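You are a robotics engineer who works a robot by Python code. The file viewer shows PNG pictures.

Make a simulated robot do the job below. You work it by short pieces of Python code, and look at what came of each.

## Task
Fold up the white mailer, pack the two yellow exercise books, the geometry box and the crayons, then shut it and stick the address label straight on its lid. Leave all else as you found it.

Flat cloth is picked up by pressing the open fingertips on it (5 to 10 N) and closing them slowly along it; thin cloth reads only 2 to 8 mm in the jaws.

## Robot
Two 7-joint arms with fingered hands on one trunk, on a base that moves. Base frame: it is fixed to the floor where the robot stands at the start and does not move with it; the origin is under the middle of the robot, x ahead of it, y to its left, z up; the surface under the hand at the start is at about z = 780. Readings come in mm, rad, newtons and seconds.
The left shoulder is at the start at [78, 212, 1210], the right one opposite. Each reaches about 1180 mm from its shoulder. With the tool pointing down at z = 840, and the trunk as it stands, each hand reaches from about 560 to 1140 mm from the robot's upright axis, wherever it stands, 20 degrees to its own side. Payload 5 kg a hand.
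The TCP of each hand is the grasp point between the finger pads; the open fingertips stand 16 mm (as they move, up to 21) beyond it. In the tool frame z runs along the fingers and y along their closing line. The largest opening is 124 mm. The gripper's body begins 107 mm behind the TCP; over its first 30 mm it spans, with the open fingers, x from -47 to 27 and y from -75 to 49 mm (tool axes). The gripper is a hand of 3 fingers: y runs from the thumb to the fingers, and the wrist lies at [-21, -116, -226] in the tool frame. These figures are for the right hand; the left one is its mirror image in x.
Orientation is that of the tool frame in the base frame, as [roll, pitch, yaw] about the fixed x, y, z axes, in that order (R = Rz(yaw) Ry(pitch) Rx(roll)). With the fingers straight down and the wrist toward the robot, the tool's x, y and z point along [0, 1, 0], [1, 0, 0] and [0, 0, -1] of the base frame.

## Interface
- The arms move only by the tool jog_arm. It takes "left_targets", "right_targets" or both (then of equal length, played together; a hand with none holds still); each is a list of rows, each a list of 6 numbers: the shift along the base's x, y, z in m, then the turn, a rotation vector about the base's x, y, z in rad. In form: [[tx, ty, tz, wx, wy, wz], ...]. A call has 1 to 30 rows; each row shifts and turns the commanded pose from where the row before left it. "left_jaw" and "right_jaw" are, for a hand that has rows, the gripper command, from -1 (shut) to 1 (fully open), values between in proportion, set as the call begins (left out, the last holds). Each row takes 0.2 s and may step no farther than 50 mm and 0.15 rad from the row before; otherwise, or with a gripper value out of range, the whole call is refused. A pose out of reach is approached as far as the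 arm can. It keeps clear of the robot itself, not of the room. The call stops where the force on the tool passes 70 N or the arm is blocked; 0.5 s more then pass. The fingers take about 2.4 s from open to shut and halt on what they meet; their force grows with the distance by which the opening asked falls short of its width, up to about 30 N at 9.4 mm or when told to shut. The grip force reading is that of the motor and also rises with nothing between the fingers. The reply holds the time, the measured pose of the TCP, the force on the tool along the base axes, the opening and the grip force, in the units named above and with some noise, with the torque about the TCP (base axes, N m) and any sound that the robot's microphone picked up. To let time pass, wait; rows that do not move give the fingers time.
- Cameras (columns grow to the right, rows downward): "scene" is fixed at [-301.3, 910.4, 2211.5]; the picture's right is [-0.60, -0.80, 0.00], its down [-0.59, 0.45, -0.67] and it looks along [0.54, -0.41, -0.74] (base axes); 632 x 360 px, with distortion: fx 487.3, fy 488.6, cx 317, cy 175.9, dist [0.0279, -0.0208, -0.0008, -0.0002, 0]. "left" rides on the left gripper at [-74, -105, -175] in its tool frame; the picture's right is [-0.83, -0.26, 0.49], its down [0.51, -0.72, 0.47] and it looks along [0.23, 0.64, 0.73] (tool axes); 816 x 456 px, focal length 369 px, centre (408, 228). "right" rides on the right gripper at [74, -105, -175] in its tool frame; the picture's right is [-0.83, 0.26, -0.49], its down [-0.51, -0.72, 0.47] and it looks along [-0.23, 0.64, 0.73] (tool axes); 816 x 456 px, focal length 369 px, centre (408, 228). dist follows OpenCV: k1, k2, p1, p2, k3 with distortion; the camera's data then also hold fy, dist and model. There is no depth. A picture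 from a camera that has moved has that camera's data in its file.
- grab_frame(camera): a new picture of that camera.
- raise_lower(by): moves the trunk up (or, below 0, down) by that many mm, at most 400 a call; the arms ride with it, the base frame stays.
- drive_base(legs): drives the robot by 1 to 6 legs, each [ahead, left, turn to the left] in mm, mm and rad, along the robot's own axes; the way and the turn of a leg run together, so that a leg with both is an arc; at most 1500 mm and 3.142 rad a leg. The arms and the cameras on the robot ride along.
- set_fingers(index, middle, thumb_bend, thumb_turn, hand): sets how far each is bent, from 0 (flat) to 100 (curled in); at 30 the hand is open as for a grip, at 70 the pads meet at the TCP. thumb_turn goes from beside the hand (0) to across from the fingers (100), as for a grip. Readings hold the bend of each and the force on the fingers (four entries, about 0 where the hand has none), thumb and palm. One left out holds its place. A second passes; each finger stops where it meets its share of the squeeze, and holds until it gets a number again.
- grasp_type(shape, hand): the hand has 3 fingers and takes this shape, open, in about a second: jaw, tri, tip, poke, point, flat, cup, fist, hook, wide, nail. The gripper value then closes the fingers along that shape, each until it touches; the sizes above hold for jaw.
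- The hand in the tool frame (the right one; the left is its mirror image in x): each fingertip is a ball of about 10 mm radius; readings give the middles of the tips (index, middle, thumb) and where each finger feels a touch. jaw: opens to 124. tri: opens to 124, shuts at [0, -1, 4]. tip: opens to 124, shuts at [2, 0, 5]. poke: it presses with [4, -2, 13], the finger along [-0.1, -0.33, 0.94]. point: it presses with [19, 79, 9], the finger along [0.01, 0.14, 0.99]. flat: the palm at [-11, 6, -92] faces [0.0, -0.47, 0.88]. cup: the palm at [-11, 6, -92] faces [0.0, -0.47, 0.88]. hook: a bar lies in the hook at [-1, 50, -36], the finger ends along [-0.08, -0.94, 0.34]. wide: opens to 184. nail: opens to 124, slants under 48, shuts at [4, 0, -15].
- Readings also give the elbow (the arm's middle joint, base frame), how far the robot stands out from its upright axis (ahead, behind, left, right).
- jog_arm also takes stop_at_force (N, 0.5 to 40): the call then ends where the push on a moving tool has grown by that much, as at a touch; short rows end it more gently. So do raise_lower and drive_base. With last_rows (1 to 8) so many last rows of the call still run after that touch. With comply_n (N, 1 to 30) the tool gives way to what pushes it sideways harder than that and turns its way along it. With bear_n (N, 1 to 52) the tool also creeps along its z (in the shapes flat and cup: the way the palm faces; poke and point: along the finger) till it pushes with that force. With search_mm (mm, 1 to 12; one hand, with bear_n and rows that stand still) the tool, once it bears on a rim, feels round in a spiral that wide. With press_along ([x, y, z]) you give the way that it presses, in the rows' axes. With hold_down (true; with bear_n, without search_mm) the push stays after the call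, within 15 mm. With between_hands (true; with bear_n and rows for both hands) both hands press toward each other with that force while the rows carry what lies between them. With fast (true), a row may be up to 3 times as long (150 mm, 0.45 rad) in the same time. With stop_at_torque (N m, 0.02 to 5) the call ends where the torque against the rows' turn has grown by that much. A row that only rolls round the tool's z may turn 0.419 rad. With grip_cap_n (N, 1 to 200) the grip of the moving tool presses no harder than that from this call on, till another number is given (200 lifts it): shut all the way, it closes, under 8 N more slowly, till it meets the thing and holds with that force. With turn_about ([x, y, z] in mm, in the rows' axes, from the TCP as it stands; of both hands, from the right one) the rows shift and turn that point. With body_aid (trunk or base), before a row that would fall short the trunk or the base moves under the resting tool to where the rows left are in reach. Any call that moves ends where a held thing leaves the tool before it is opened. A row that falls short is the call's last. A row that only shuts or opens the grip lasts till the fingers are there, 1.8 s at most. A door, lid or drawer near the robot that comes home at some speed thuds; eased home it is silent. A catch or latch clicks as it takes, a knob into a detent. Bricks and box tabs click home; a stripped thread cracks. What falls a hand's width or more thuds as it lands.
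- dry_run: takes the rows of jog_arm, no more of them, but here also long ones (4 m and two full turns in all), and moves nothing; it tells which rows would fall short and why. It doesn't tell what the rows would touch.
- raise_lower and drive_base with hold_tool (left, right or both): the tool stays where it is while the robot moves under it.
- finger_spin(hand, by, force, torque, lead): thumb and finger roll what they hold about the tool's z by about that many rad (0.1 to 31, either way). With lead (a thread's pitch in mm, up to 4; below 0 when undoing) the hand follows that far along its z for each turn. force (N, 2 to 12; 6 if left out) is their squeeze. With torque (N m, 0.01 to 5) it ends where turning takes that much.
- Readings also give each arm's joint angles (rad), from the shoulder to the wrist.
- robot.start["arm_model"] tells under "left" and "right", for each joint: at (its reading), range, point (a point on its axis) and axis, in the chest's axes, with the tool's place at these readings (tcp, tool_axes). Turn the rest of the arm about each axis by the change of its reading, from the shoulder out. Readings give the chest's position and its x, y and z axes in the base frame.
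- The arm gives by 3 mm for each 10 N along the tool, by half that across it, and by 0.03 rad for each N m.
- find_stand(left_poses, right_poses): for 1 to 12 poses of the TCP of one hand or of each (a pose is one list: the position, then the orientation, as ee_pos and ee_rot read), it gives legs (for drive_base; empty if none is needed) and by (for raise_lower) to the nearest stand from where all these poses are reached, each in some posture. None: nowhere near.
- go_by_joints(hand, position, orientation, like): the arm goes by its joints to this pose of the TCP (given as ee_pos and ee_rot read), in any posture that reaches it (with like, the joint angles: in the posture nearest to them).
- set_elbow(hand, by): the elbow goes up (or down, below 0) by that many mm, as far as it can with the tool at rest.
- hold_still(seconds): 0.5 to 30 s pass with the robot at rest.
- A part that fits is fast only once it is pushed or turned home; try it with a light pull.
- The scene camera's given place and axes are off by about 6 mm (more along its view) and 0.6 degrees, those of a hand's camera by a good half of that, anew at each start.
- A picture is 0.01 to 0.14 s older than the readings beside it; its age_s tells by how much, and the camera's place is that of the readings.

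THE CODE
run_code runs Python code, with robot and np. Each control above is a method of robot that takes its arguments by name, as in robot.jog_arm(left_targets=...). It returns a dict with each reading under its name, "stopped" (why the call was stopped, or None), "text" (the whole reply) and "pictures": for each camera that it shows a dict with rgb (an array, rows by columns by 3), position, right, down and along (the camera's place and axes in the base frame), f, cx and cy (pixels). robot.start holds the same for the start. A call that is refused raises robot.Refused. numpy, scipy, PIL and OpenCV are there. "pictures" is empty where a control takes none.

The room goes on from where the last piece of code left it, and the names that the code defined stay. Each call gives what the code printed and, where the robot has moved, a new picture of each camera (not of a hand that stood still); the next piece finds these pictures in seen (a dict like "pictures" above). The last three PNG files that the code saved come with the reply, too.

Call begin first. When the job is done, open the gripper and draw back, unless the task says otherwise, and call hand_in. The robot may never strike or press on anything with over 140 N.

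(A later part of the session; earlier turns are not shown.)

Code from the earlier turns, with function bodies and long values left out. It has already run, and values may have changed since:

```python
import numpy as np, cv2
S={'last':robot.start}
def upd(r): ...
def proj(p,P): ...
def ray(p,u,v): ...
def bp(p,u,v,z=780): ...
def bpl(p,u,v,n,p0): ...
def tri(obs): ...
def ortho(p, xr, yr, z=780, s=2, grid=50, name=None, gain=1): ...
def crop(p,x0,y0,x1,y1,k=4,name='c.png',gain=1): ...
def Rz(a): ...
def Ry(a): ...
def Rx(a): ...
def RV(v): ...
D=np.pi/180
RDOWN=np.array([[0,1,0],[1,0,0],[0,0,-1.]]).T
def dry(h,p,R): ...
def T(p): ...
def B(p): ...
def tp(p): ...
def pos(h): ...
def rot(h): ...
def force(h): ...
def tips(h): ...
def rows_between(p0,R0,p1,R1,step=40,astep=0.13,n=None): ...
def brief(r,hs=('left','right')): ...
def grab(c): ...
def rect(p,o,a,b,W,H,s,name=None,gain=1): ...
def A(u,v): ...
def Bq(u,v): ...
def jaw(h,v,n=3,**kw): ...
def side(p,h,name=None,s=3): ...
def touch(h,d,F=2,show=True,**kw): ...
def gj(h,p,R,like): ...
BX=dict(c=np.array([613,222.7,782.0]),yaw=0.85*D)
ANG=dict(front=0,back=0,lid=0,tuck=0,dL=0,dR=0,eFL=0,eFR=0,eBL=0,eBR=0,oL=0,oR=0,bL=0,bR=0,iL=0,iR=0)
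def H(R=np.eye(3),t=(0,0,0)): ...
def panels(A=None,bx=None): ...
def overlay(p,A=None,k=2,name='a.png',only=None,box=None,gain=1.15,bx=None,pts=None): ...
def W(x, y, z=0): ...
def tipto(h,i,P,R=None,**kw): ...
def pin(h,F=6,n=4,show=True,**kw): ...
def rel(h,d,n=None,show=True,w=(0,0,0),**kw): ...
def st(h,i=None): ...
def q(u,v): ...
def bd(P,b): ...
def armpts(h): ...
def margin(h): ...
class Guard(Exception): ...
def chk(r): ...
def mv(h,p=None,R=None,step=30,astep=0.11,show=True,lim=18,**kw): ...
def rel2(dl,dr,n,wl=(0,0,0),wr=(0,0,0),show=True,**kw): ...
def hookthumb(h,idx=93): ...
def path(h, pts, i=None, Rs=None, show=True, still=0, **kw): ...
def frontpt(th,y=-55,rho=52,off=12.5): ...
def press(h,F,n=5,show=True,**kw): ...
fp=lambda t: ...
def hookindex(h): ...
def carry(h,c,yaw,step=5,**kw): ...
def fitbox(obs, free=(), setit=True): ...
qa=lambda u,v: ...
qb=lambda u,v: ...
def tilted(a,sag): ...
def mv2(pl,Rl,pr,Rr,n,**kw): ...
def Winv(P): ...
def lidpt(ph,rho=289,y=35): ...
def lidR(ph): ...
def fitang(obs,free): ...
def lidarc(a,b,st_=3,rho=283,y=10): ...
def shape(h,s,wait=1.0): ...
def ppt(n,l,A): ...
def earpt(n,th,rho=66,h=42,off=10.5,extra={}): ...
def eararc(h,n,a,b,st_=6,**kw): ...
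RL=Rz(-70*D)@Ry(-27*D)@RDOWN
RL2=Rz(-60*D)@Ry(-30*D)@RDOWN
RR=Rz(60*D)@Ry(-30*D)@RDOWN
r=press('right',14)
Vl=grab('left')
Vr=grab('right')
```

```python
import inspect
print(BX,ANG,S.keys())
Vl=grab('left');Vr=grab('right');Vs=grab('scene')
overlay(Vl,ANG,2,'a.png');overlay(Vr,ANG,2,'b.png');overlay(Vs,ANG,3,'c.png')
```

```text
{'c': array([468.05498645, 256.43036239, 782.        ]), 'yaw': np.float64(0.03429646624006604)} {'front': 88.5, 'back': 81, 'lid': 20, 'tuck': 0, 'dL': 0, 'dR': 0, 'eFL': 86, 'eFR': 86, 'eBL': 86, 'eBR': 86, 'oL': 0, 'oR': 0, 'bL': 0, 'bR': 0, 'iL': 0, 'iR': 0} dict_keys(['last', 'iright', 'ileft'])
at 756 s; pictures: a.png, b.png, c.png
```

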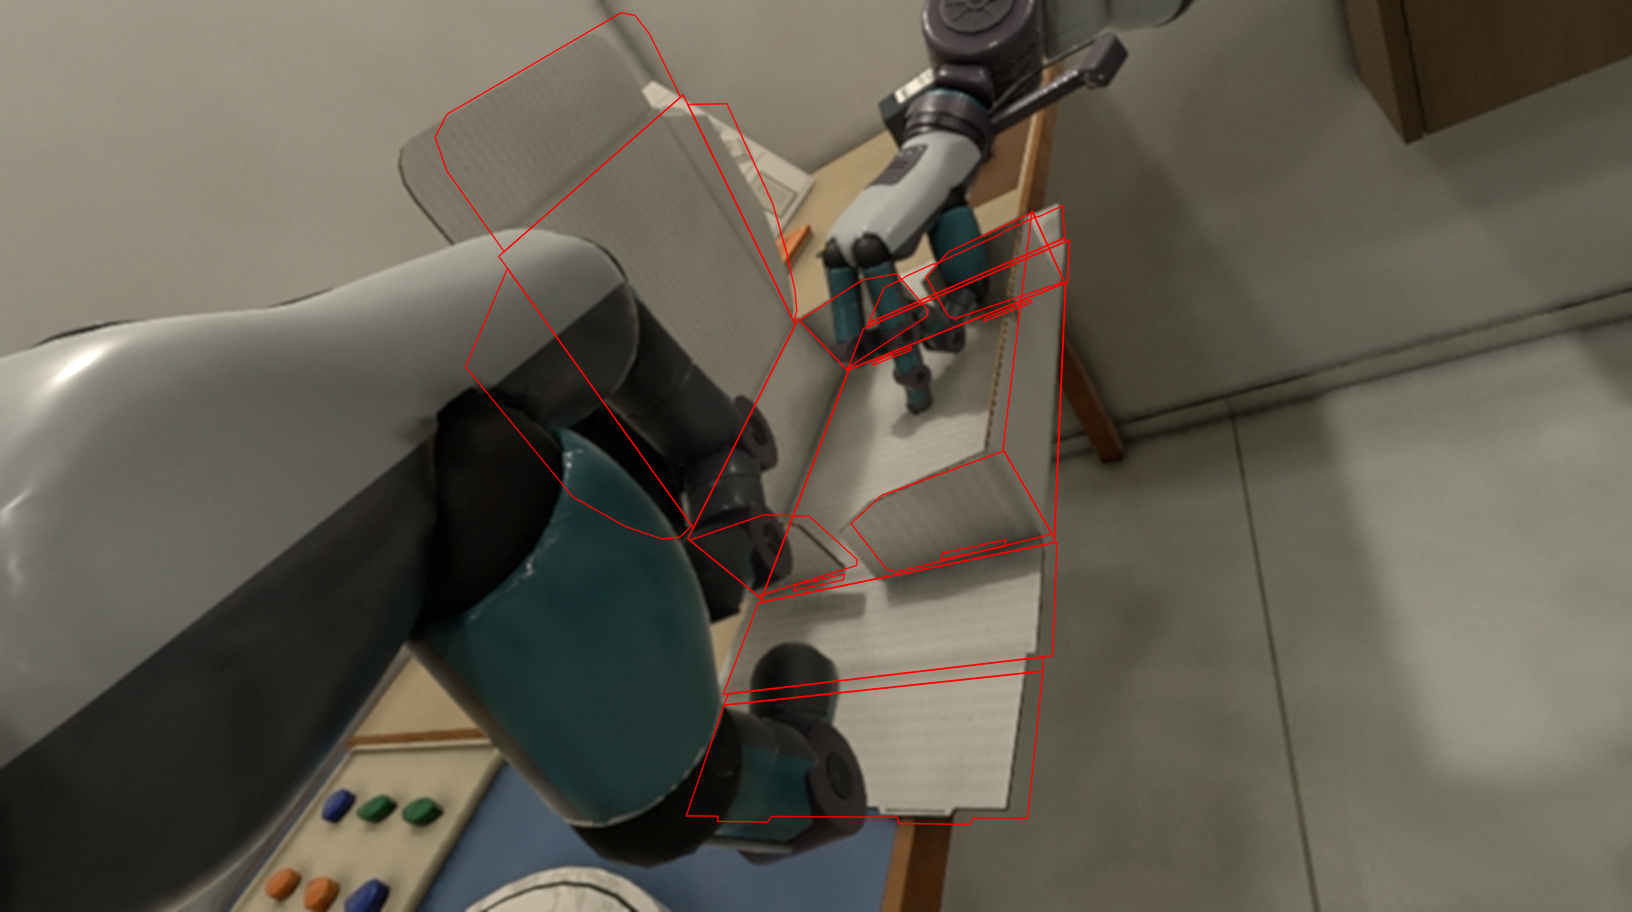

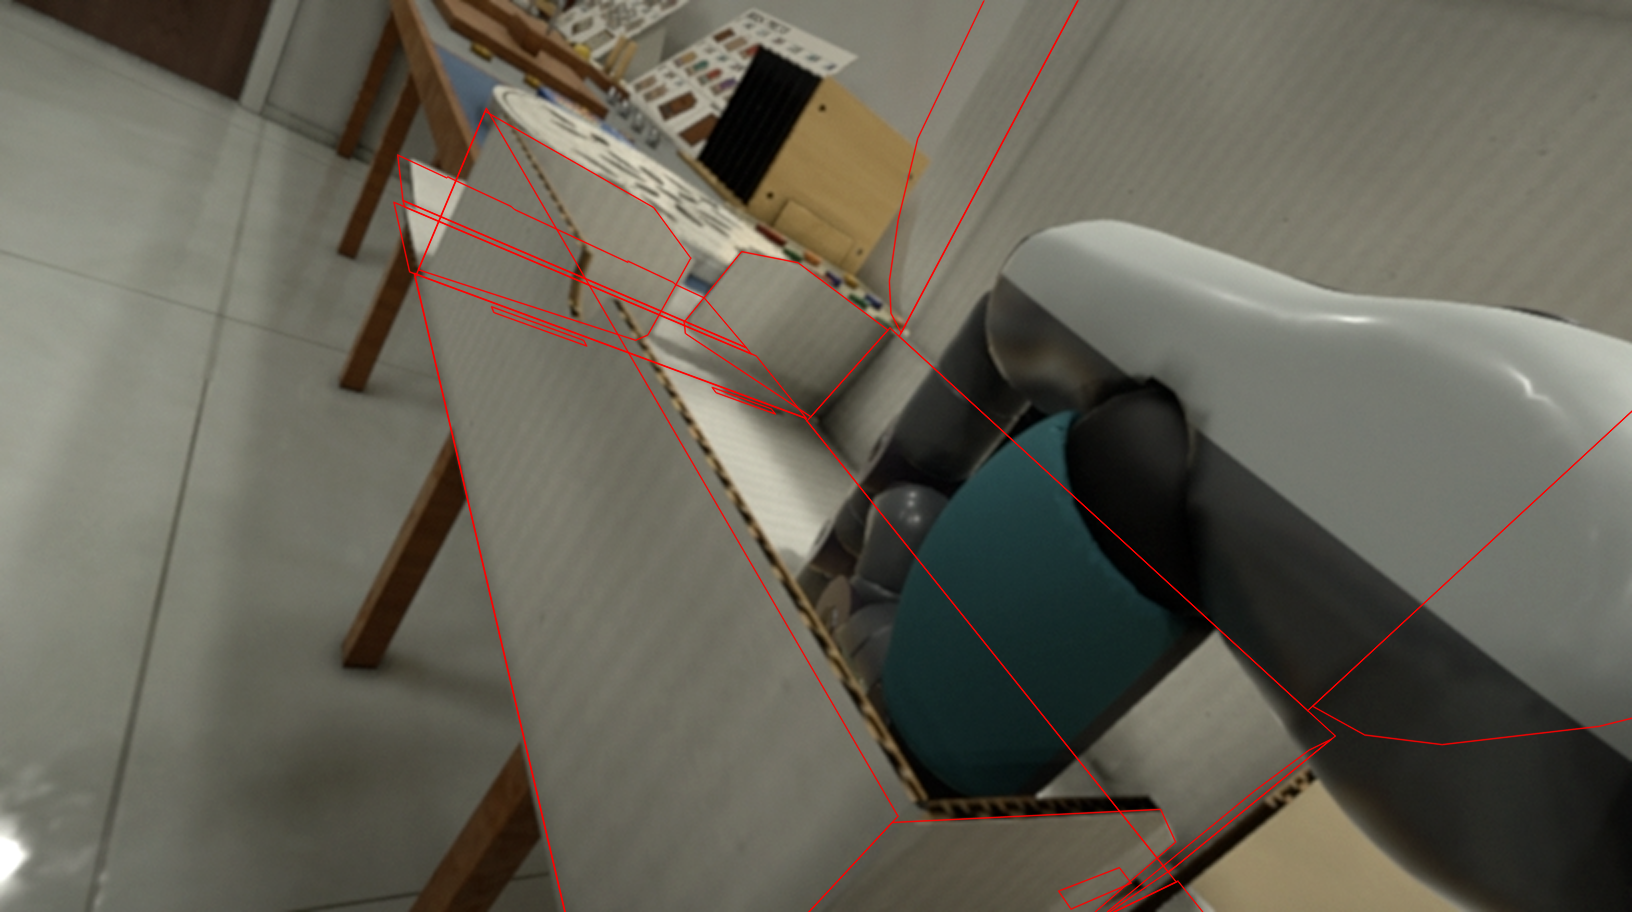

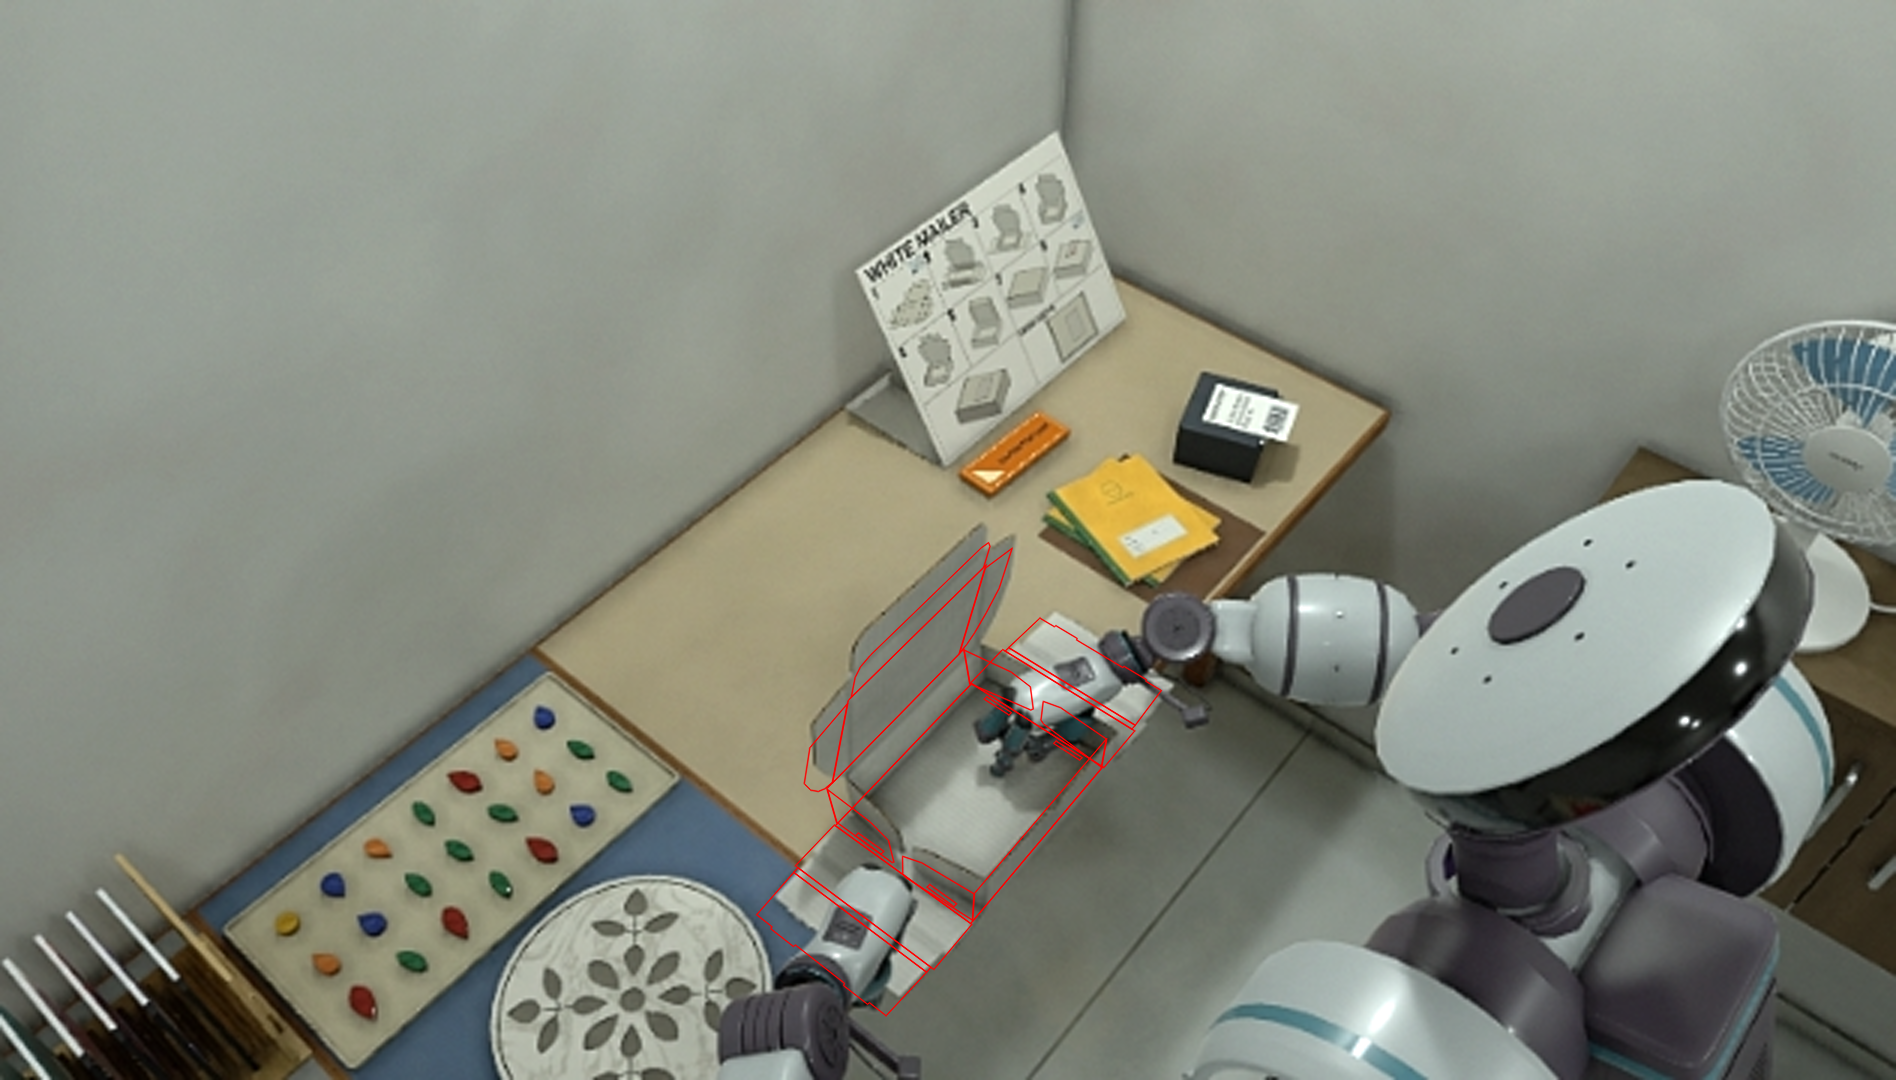

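```python
fitbox([(Vl,1007,807,2,'iL',(-90,61.5)),(Vl,1036,655,2,'oL',(-97,64.5)),(Vl,985,450,2,'front',(-62,121.3)),(Vr,927,803,2,'front',(-62,-121.3)),(Vl,1061,205,2,'iR',(-90,-61.5)),(Vr,410,163,2,'iL',(-90,61.5))],free=('front',))
ANG['lid']=15
overlay(Vl,ANG,2,'a.png');overlay(Vr,ANG,2,'b.png')
brief(S['last']); print(tips('left').round(1), tips('right').round(1))
```

```text
fit [472.3 255.8   1.3  90.8] res 5.6
t=756.0 stopped=None
 left: p=[376.2 512.3 916.9] rv=[-11.4 -17.8 -64.1] F=[ 0.1 -0.4 -0.3] w=25.7 gf=0.1 ff=[0.0, 0.0, 0.0, 0.0, 0.0, 0.0] elb=[  51. 1019. 1210.]
 right: p=[466.  225.9 792.9] rv=[ 15.9 -27.3  58.4] F=[-0.8 -1.2 14.5] w=0.0 gf=0.1 ff=[14.6, 0.0, 0.1, 0.0, 0.0, 0.1] elb=[  -4. -189.  974.]
  ! right_touch: [[7.1, 5.3, 14.1], -, -]
[[356.1 540.9 962.5]
 [378.4 538.6 967.6]
 [359.6 541.9 921.9]] [[464.8 232.7 790.3]
 [460.8 191.4 840.3]
 [443.9 205.9 834.3]]
at 756 s; pictures: a.png, b.png
```

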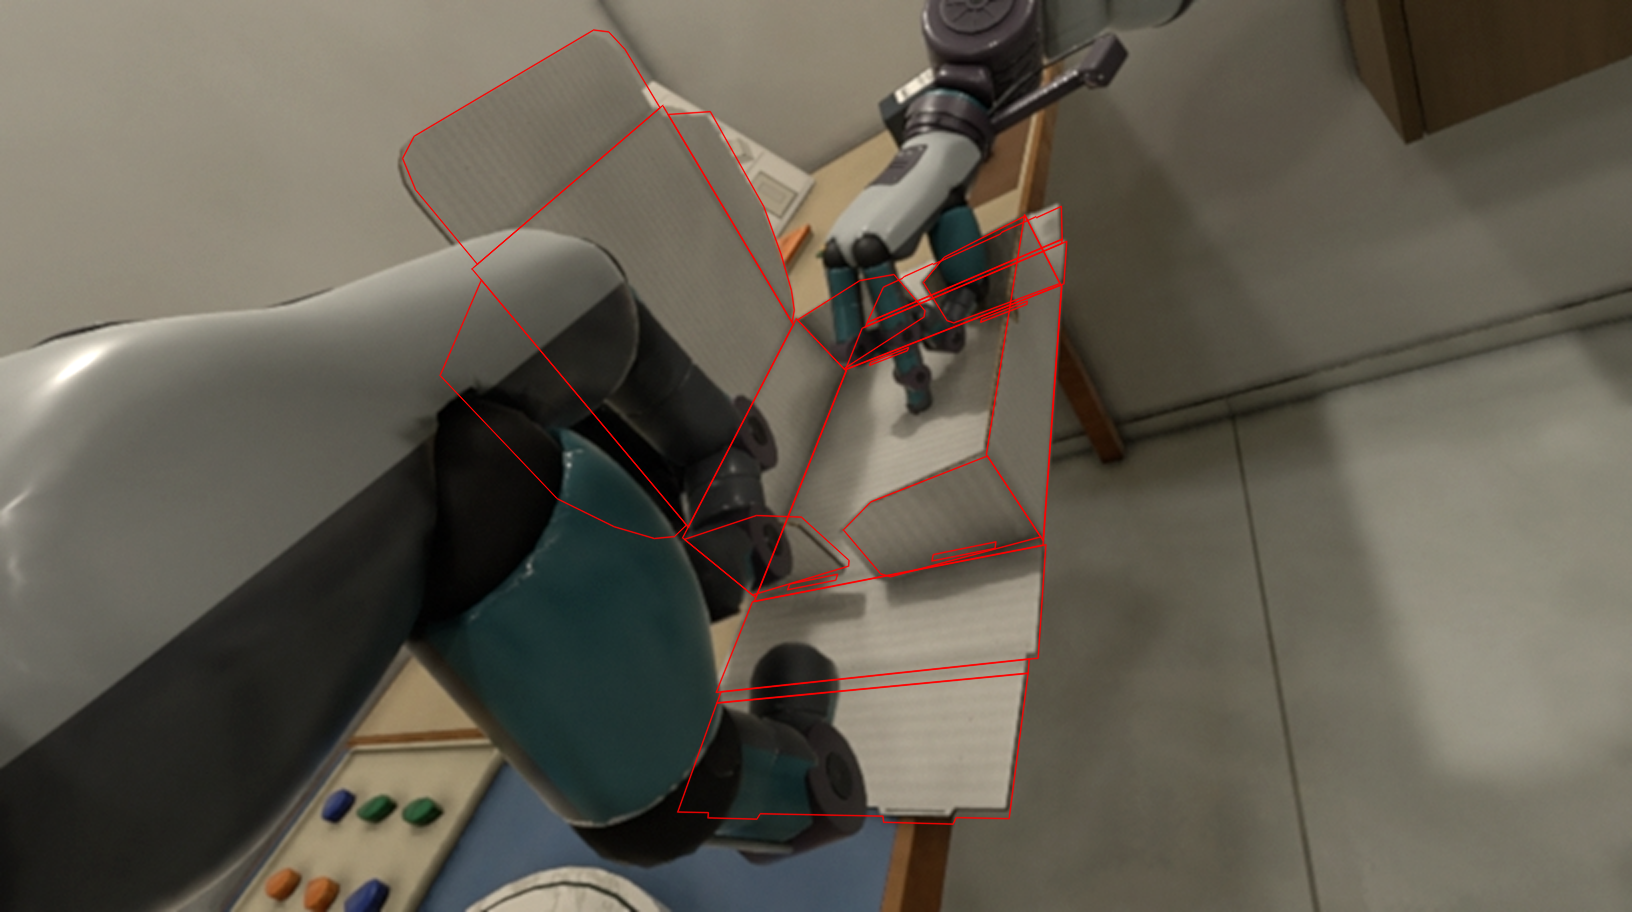

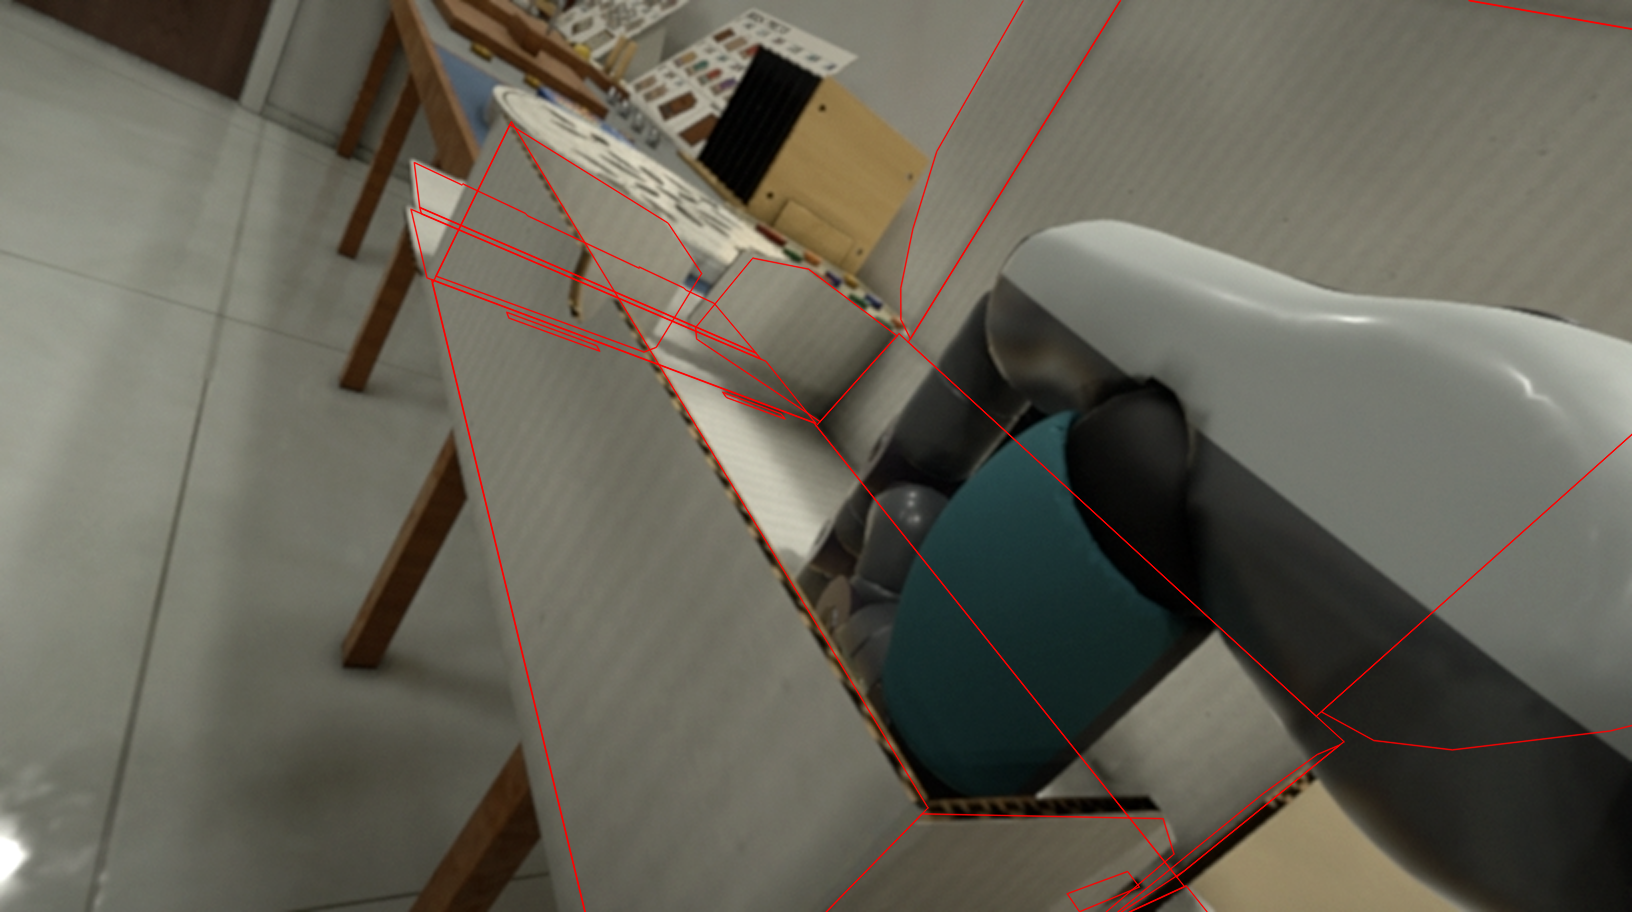

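```python
BX['c']=np.array([471.7,255.5,782.]);BX['yaw']=1.0*D;ANG['front']=90
RA=Rz(-90*D)@Ry(-30*D)@RDOWN
P0=ppt('iL',(-79,48,-12.5),{});print(P0)
off=np.array(S['last']['left_fingertips'][2])
dry('left',P0+[0,40,60]-RA@off,RA)
tipto('left',2,P0+[-3,42,70],RA)
print(tips('left').round(1))
Vl=grab('left');overlay(Vl,ANG,2,'a.png',pts=[P0,tips('left')[2]])
```

```text
[388.45713539 497.88412797 769.5       ]
every row is in reach
left fingertips at the last pose, as now bent (base frame): [[256.0, 617.0, 868.0], [278.0, 611.0, 876.0], [262.0, 610.0, 828.0]]
t=758.2 stopped=None
 left: p=[389.6 505.  838.8] rv=[-23.5 -23.6 -88.1] F=[-0.2  0.3 -0.3] w=25.7 gf=0.1 ff=[0.0, 0.1, 0.0, 0.0, 0.0, 0.0] elb=[  86.  980. 1119.]
  ! right_touch: [[4.0, -1.7, 9.5], -, -]
   margin 141 table
[[383.5 546.8 877.7]
 [402.6 536.3 884.8]
 [387.2 539.3 837.9]]
at 758 s; pictures: scene, left, a.png
```

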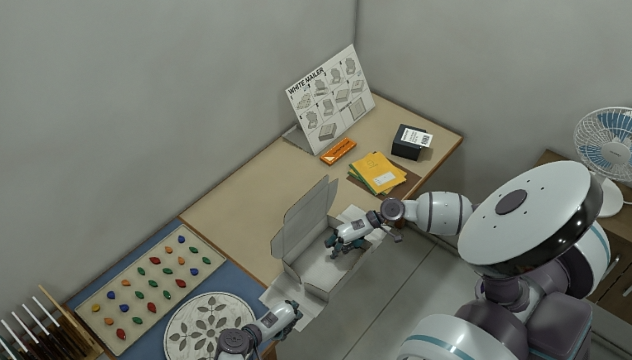

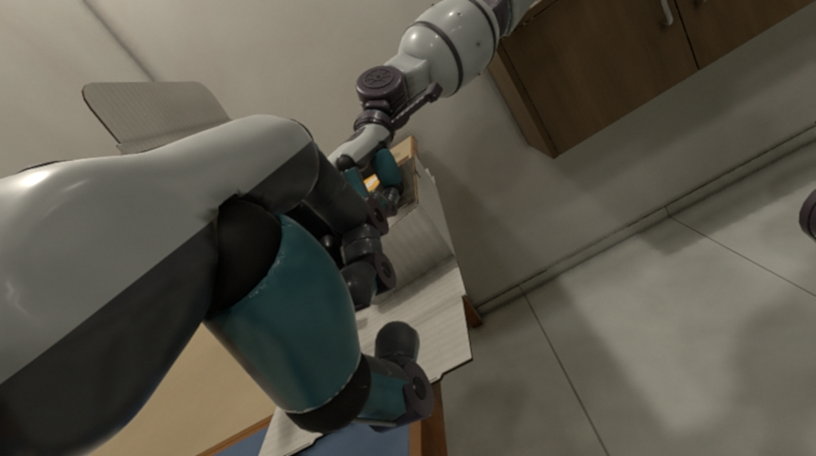

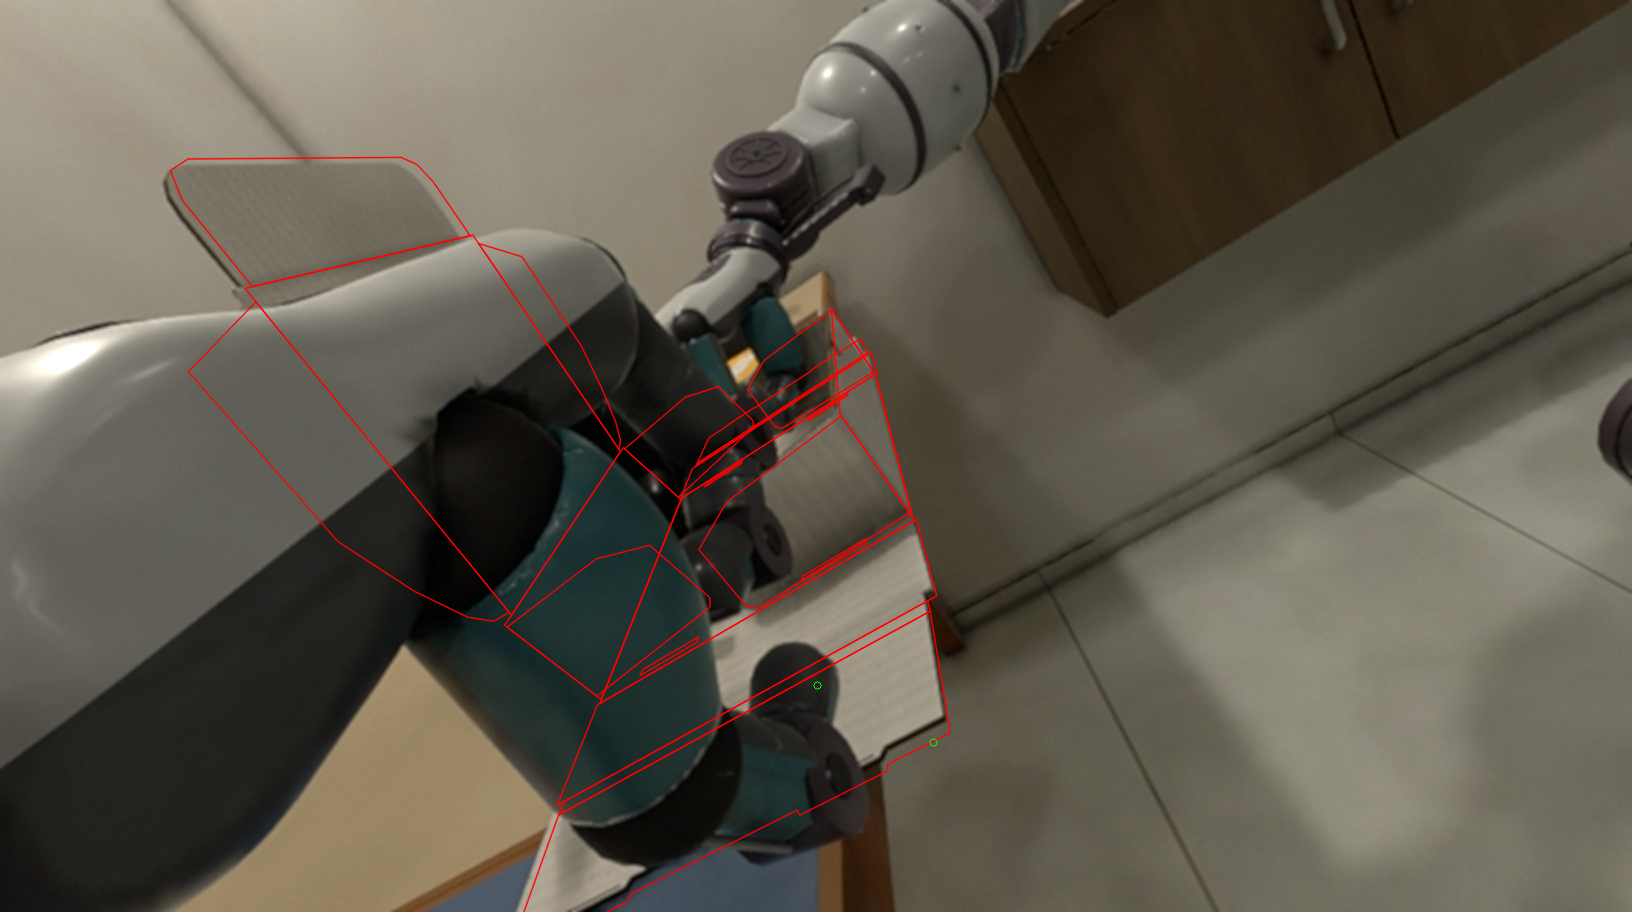

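```python
tipto('left',2,P0+[-1,40,-6],RA,step=12,stop_at_force=5)
tipto('left',2,P0+[-1,-2,-6],RA,step=10,stop_at_force=4)
print(tips('left').round(1)); brief(S['last'])
Vl=grab('left');overlay(Vl,ANG,2,'a.png',pts=[P0,tips('left')[2]])
```

```text
t=761.6 stopped=None
 left: p=[389.6 504.6 765.8] rv=[-23.5 -23.4 -87.7] F=[ 0.1 -0.3  0.5] w=25.2 gf=0.2 ff=[0.1, 0.0, 0.2, 0.0, 0.1, 0.1] elb=[  89.  961. 1082.]
  ! right_touch: [[4.1, -0.5, 10.3], -, -]
   margin 68 table
t=763.8 stopped=None
 left: p=[392.  459.8 764.4] rv=[-23.4 -23.5 -87.8] F=[-0.2 -0.4  0.3] w=25.4 gf=0.1 ff=[0.0, 0.0, 0.1, 0.0, 0.0, 0.0] elb=[ 105.  944. 1070.]
  ! right_touch: [[3.9, 0.3, 9.6], -, -]
   margin 66 table
[[385.7 501.5 803.4]
 [404.9 491.  810.5]
 [389.5 494.  763.5]]
t=763.8 stopped=None
 left: p=[392.  459.8 764.4] rv=[-23.4 -23.5 -87.8] F=[-0.2 -0.4  0.3] w=25.4 gf=0.1 ff=[0.0, 0.0, 0.1, 0.0, 0.0, 0.0] elb=[ 105.  944. 1070.]
 right: p=[465.  224.8 791.9] rv=[ 15.7 -27.3  58.4] F=[-2.5 -2.6 13. ] w=0.0 gf=0.1 ff=[12.6, 0.0, 0.0, 0.0, 0.0, 0.0] elb=[  -5. -190.  973.]
  ! right_touch: [[3.9, 0.3, 9.6], -, -]
at 764 s; pictures: scene, left, a.png
```

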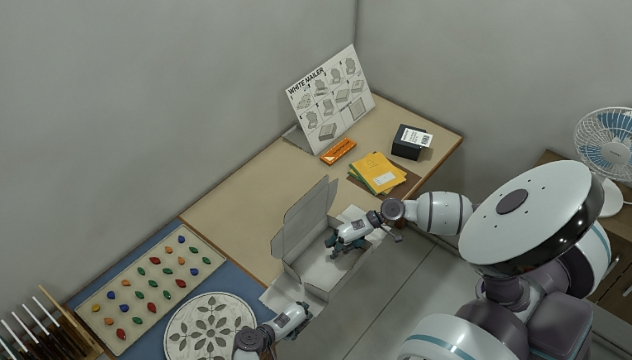

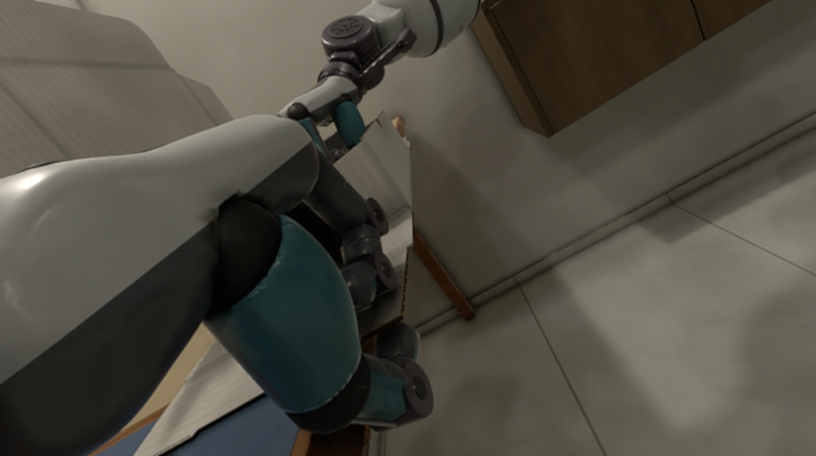

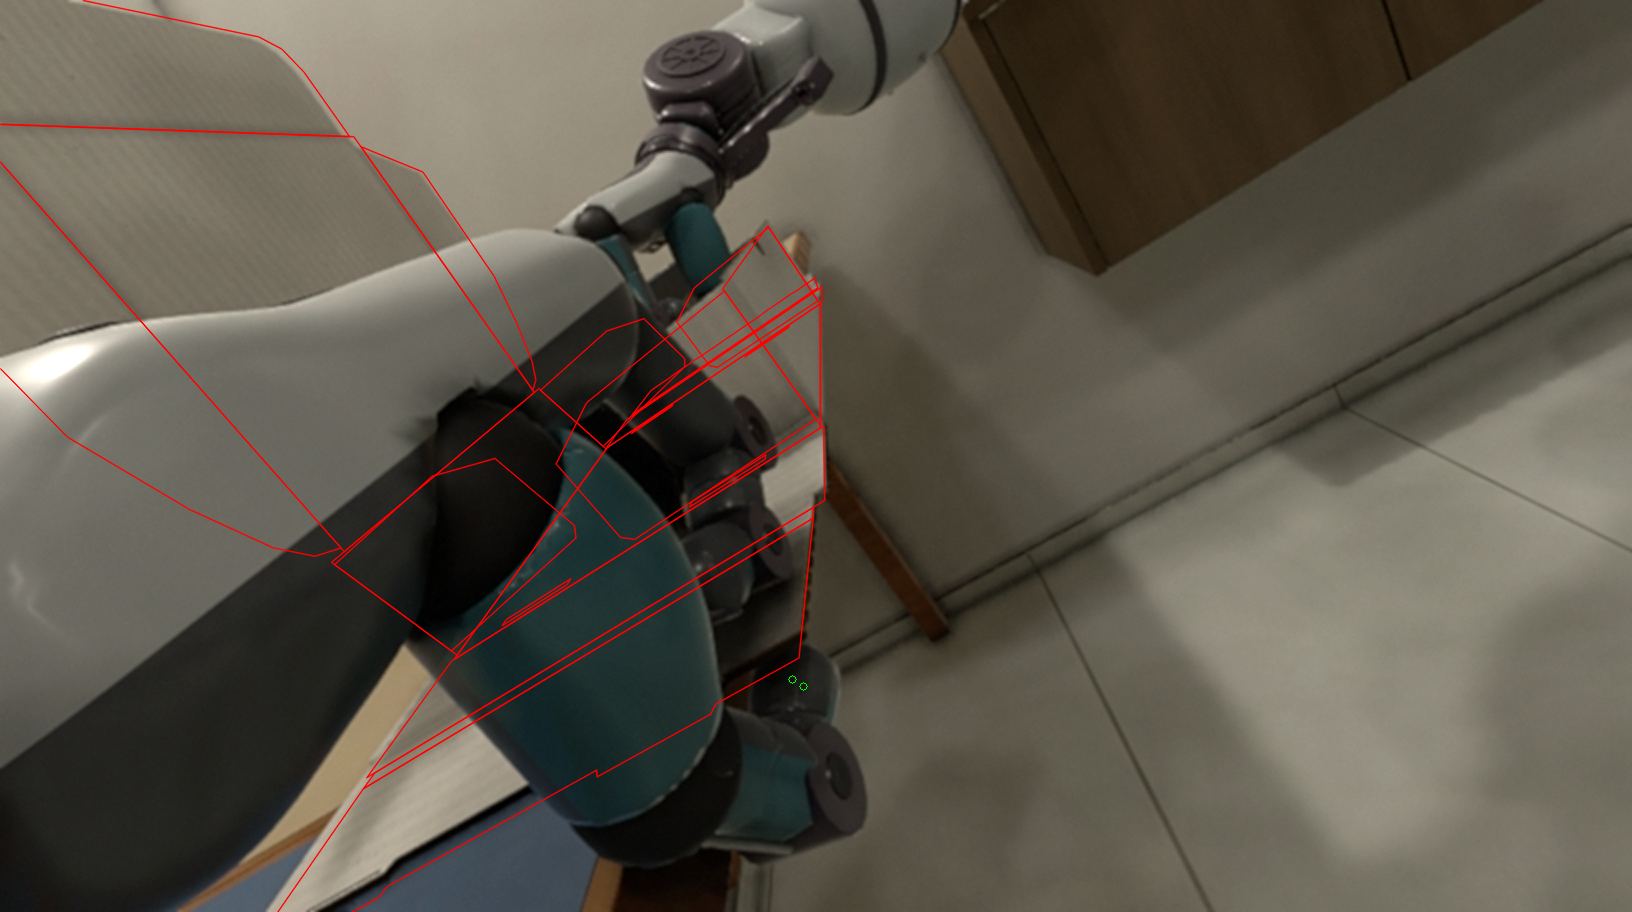

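```python
def sidept(k,x,a,ly=44,lz=-12.5):
    s=1 if k=='L' else -1
    return ppt('i'+k,(x,s*ly,lz),{'o'+k:a[0],'b'+k:a[1],'i'+k:a[2]})
def seq(keys,n):
    keys=np.array(keys,float);out=[]
    for j in range(len(keys)-1):
        m=n[j] if isinstance(n,(list,tuple)) else n
        for t in np.linspace(0,1,m+1)[1:]: out.append(keys[j]*(1-t)+keys[j+1]*t)
    return out
K=seq([(-78,0,0,0),(-78,6,3,3),(-75,20,8,8),(-60,30,12,12)],[3,5,4])
path('left',[sidept('L',-78,(0,0,0),44,-17)]+[sidept('L',q[0],q[1:]) for q in K],still=2)
brief(S['last'],('right',))
Vl=grab('left');overlay(Vl,dict(oL=30,bL=12,iL=12),2,'a.png',only=['oL','bL','iL','front']);Vr=grab('right');overlay(Vr,dict(oL=30,bL=12,iL=12),2,'b.png',only=['oL','bL','iL','front'])
```

```text
left tip=[405.1 476.4 846.8] F=[-0.5  1.1 -1. ] ff=[0.2, 0.0, 0.1, 0.0, 1.5, 0.0] touch=[None, None, [-3.3, -21.2, -17.6]] 
t=766.9 stopped=None
 right: p=[465.3 224.9 791.8] rv=[ 15.7 -27.3  58.4] F=[-0.5 -2.1 11.8] w=0.0 gf=0.0 ff=[12.1, 0.1, 0.1, 0.0, 0.0, 0.1] elb=[  -5. -189.  974.]
  ! left_touch: [-, -, [-3.3, -21.2, -17.6]]
  ! right_touch: [[4.4, 1.2, 10.8], -, -]
at 767 s; pictures: scene, left, a.png, b.png
```

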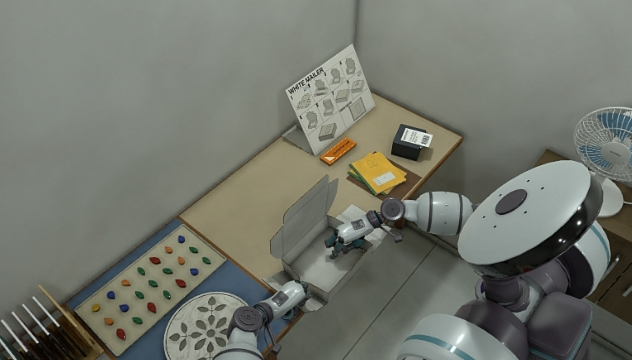

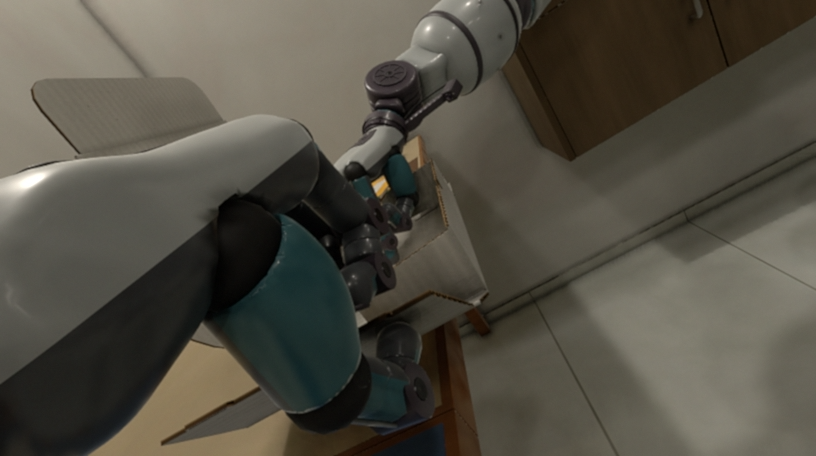

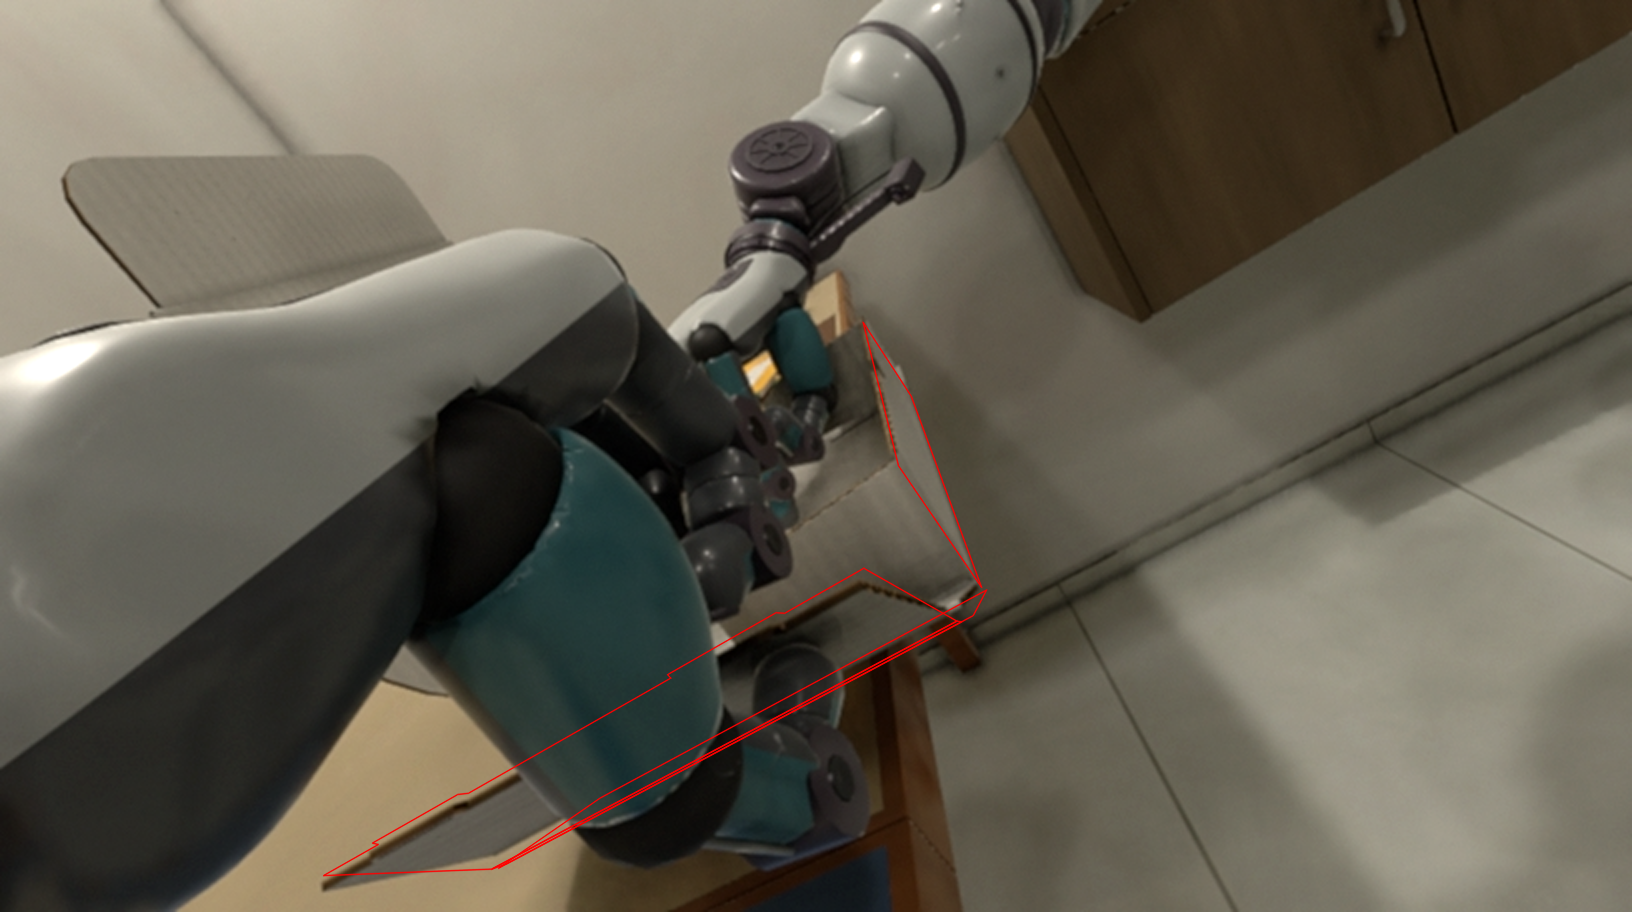

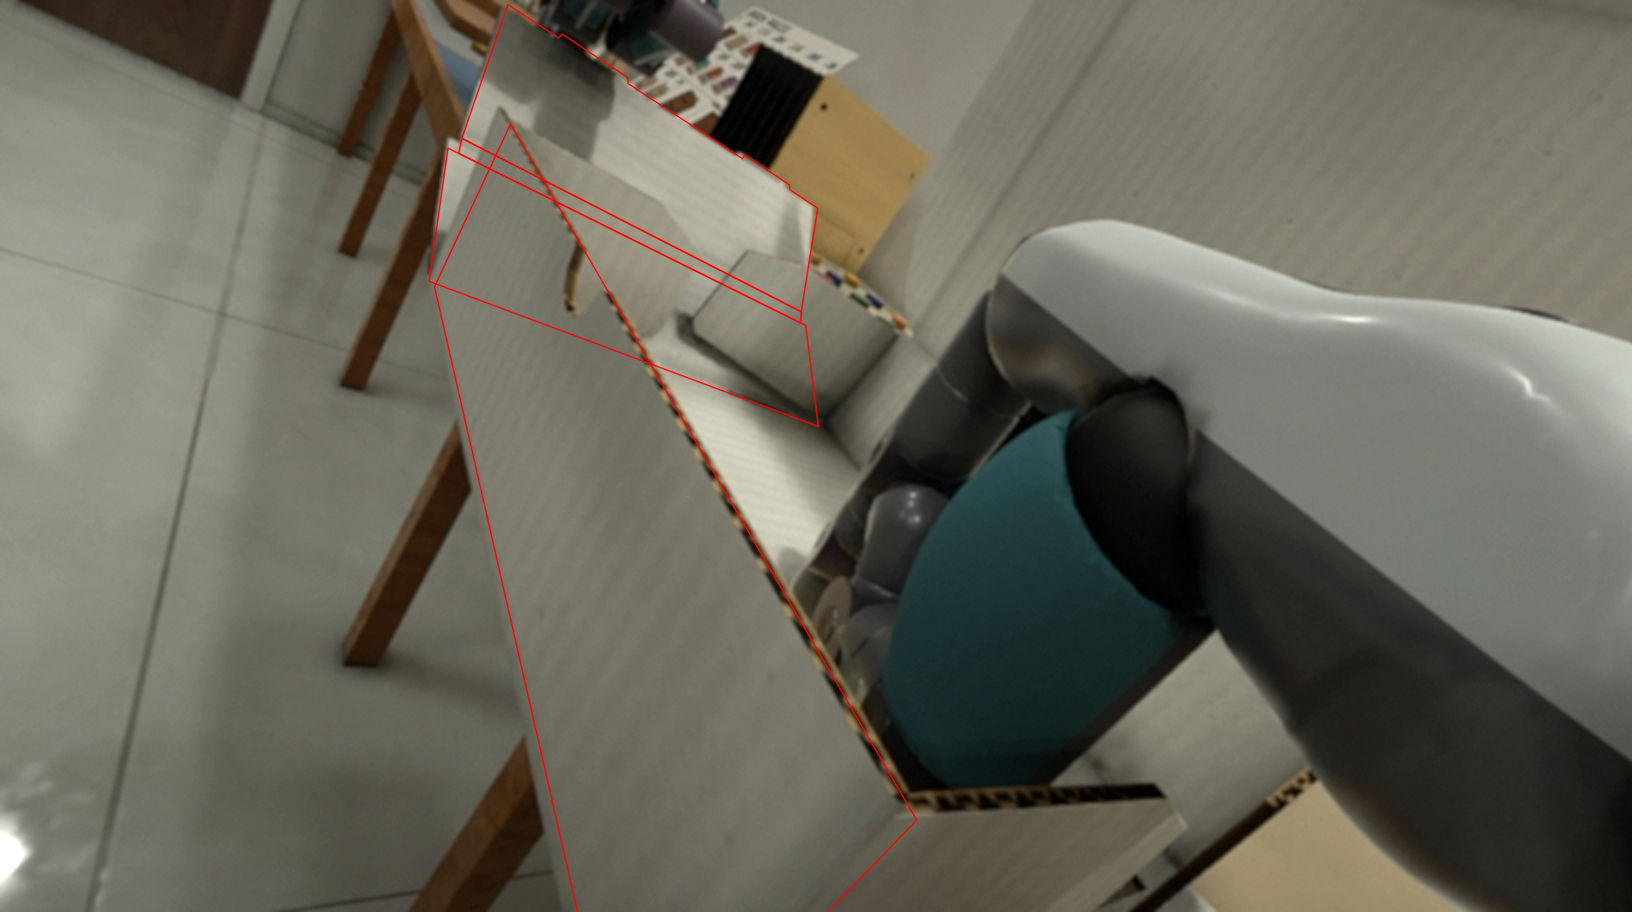

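```python
K=seq([(-60,30,12,12),(-20,45,13,13),(-10,65,13,13),(-10,86,13,13)],[5,5,5])
Rs=[Rz(-90*D)@Ry(p*D)@RDOWN for p in np.r_[np.linspace(-30,-30,5),np.linspace(-30,-25,5),np.linspace(-25,-15,5)]]
path('left',[sidept('L',q[0],q[1:],42) for q in K],Rs=Rs,still=2)
brief(S['last'],('right',)); print(tips('left').round(1))
A=dict(oL=86,bL=13,iL=13)
Vl=grab('left');overlay(Vl,A,2,'a.png',only=['oL','bL','iL','front']);Vr=grab('right');overlay(Vr,A,2,'b.png',only=['oL','bL','iL','front'])
```

```text
left tip=[460.8 380.4 897.1] F=[-0.5  2.3  1.2] ff=[0.0, 0.0, 0.0, 0.0, 1.2, 0.0] touch=[None, None, [2.9, -23.8, -5.4]] 
t=770.4 stopped=None
 right: p=[465.5 225.1 791.8] rv=[ 15.7 -27.3  58.4] F=[ 0.1 -2.2 12. ] w=0.0 gf=0.0 ff=[12.2, 0.1, 0.0, 0.1, 0.0, 0.0] elb=[  -5. -189.  974.]
  ! left_touch: [-, -, [2.9, -23.8, -5.4]]
  ! right_touch: [[4.0, 0.5, 10.3], -, -]
[[457.4 376.5 938.6]
 [476.7 364.6 942.6]
 [460.8 380.4 897.1]]
at 770 s; pictures: scene, left, a.png, b.png
```

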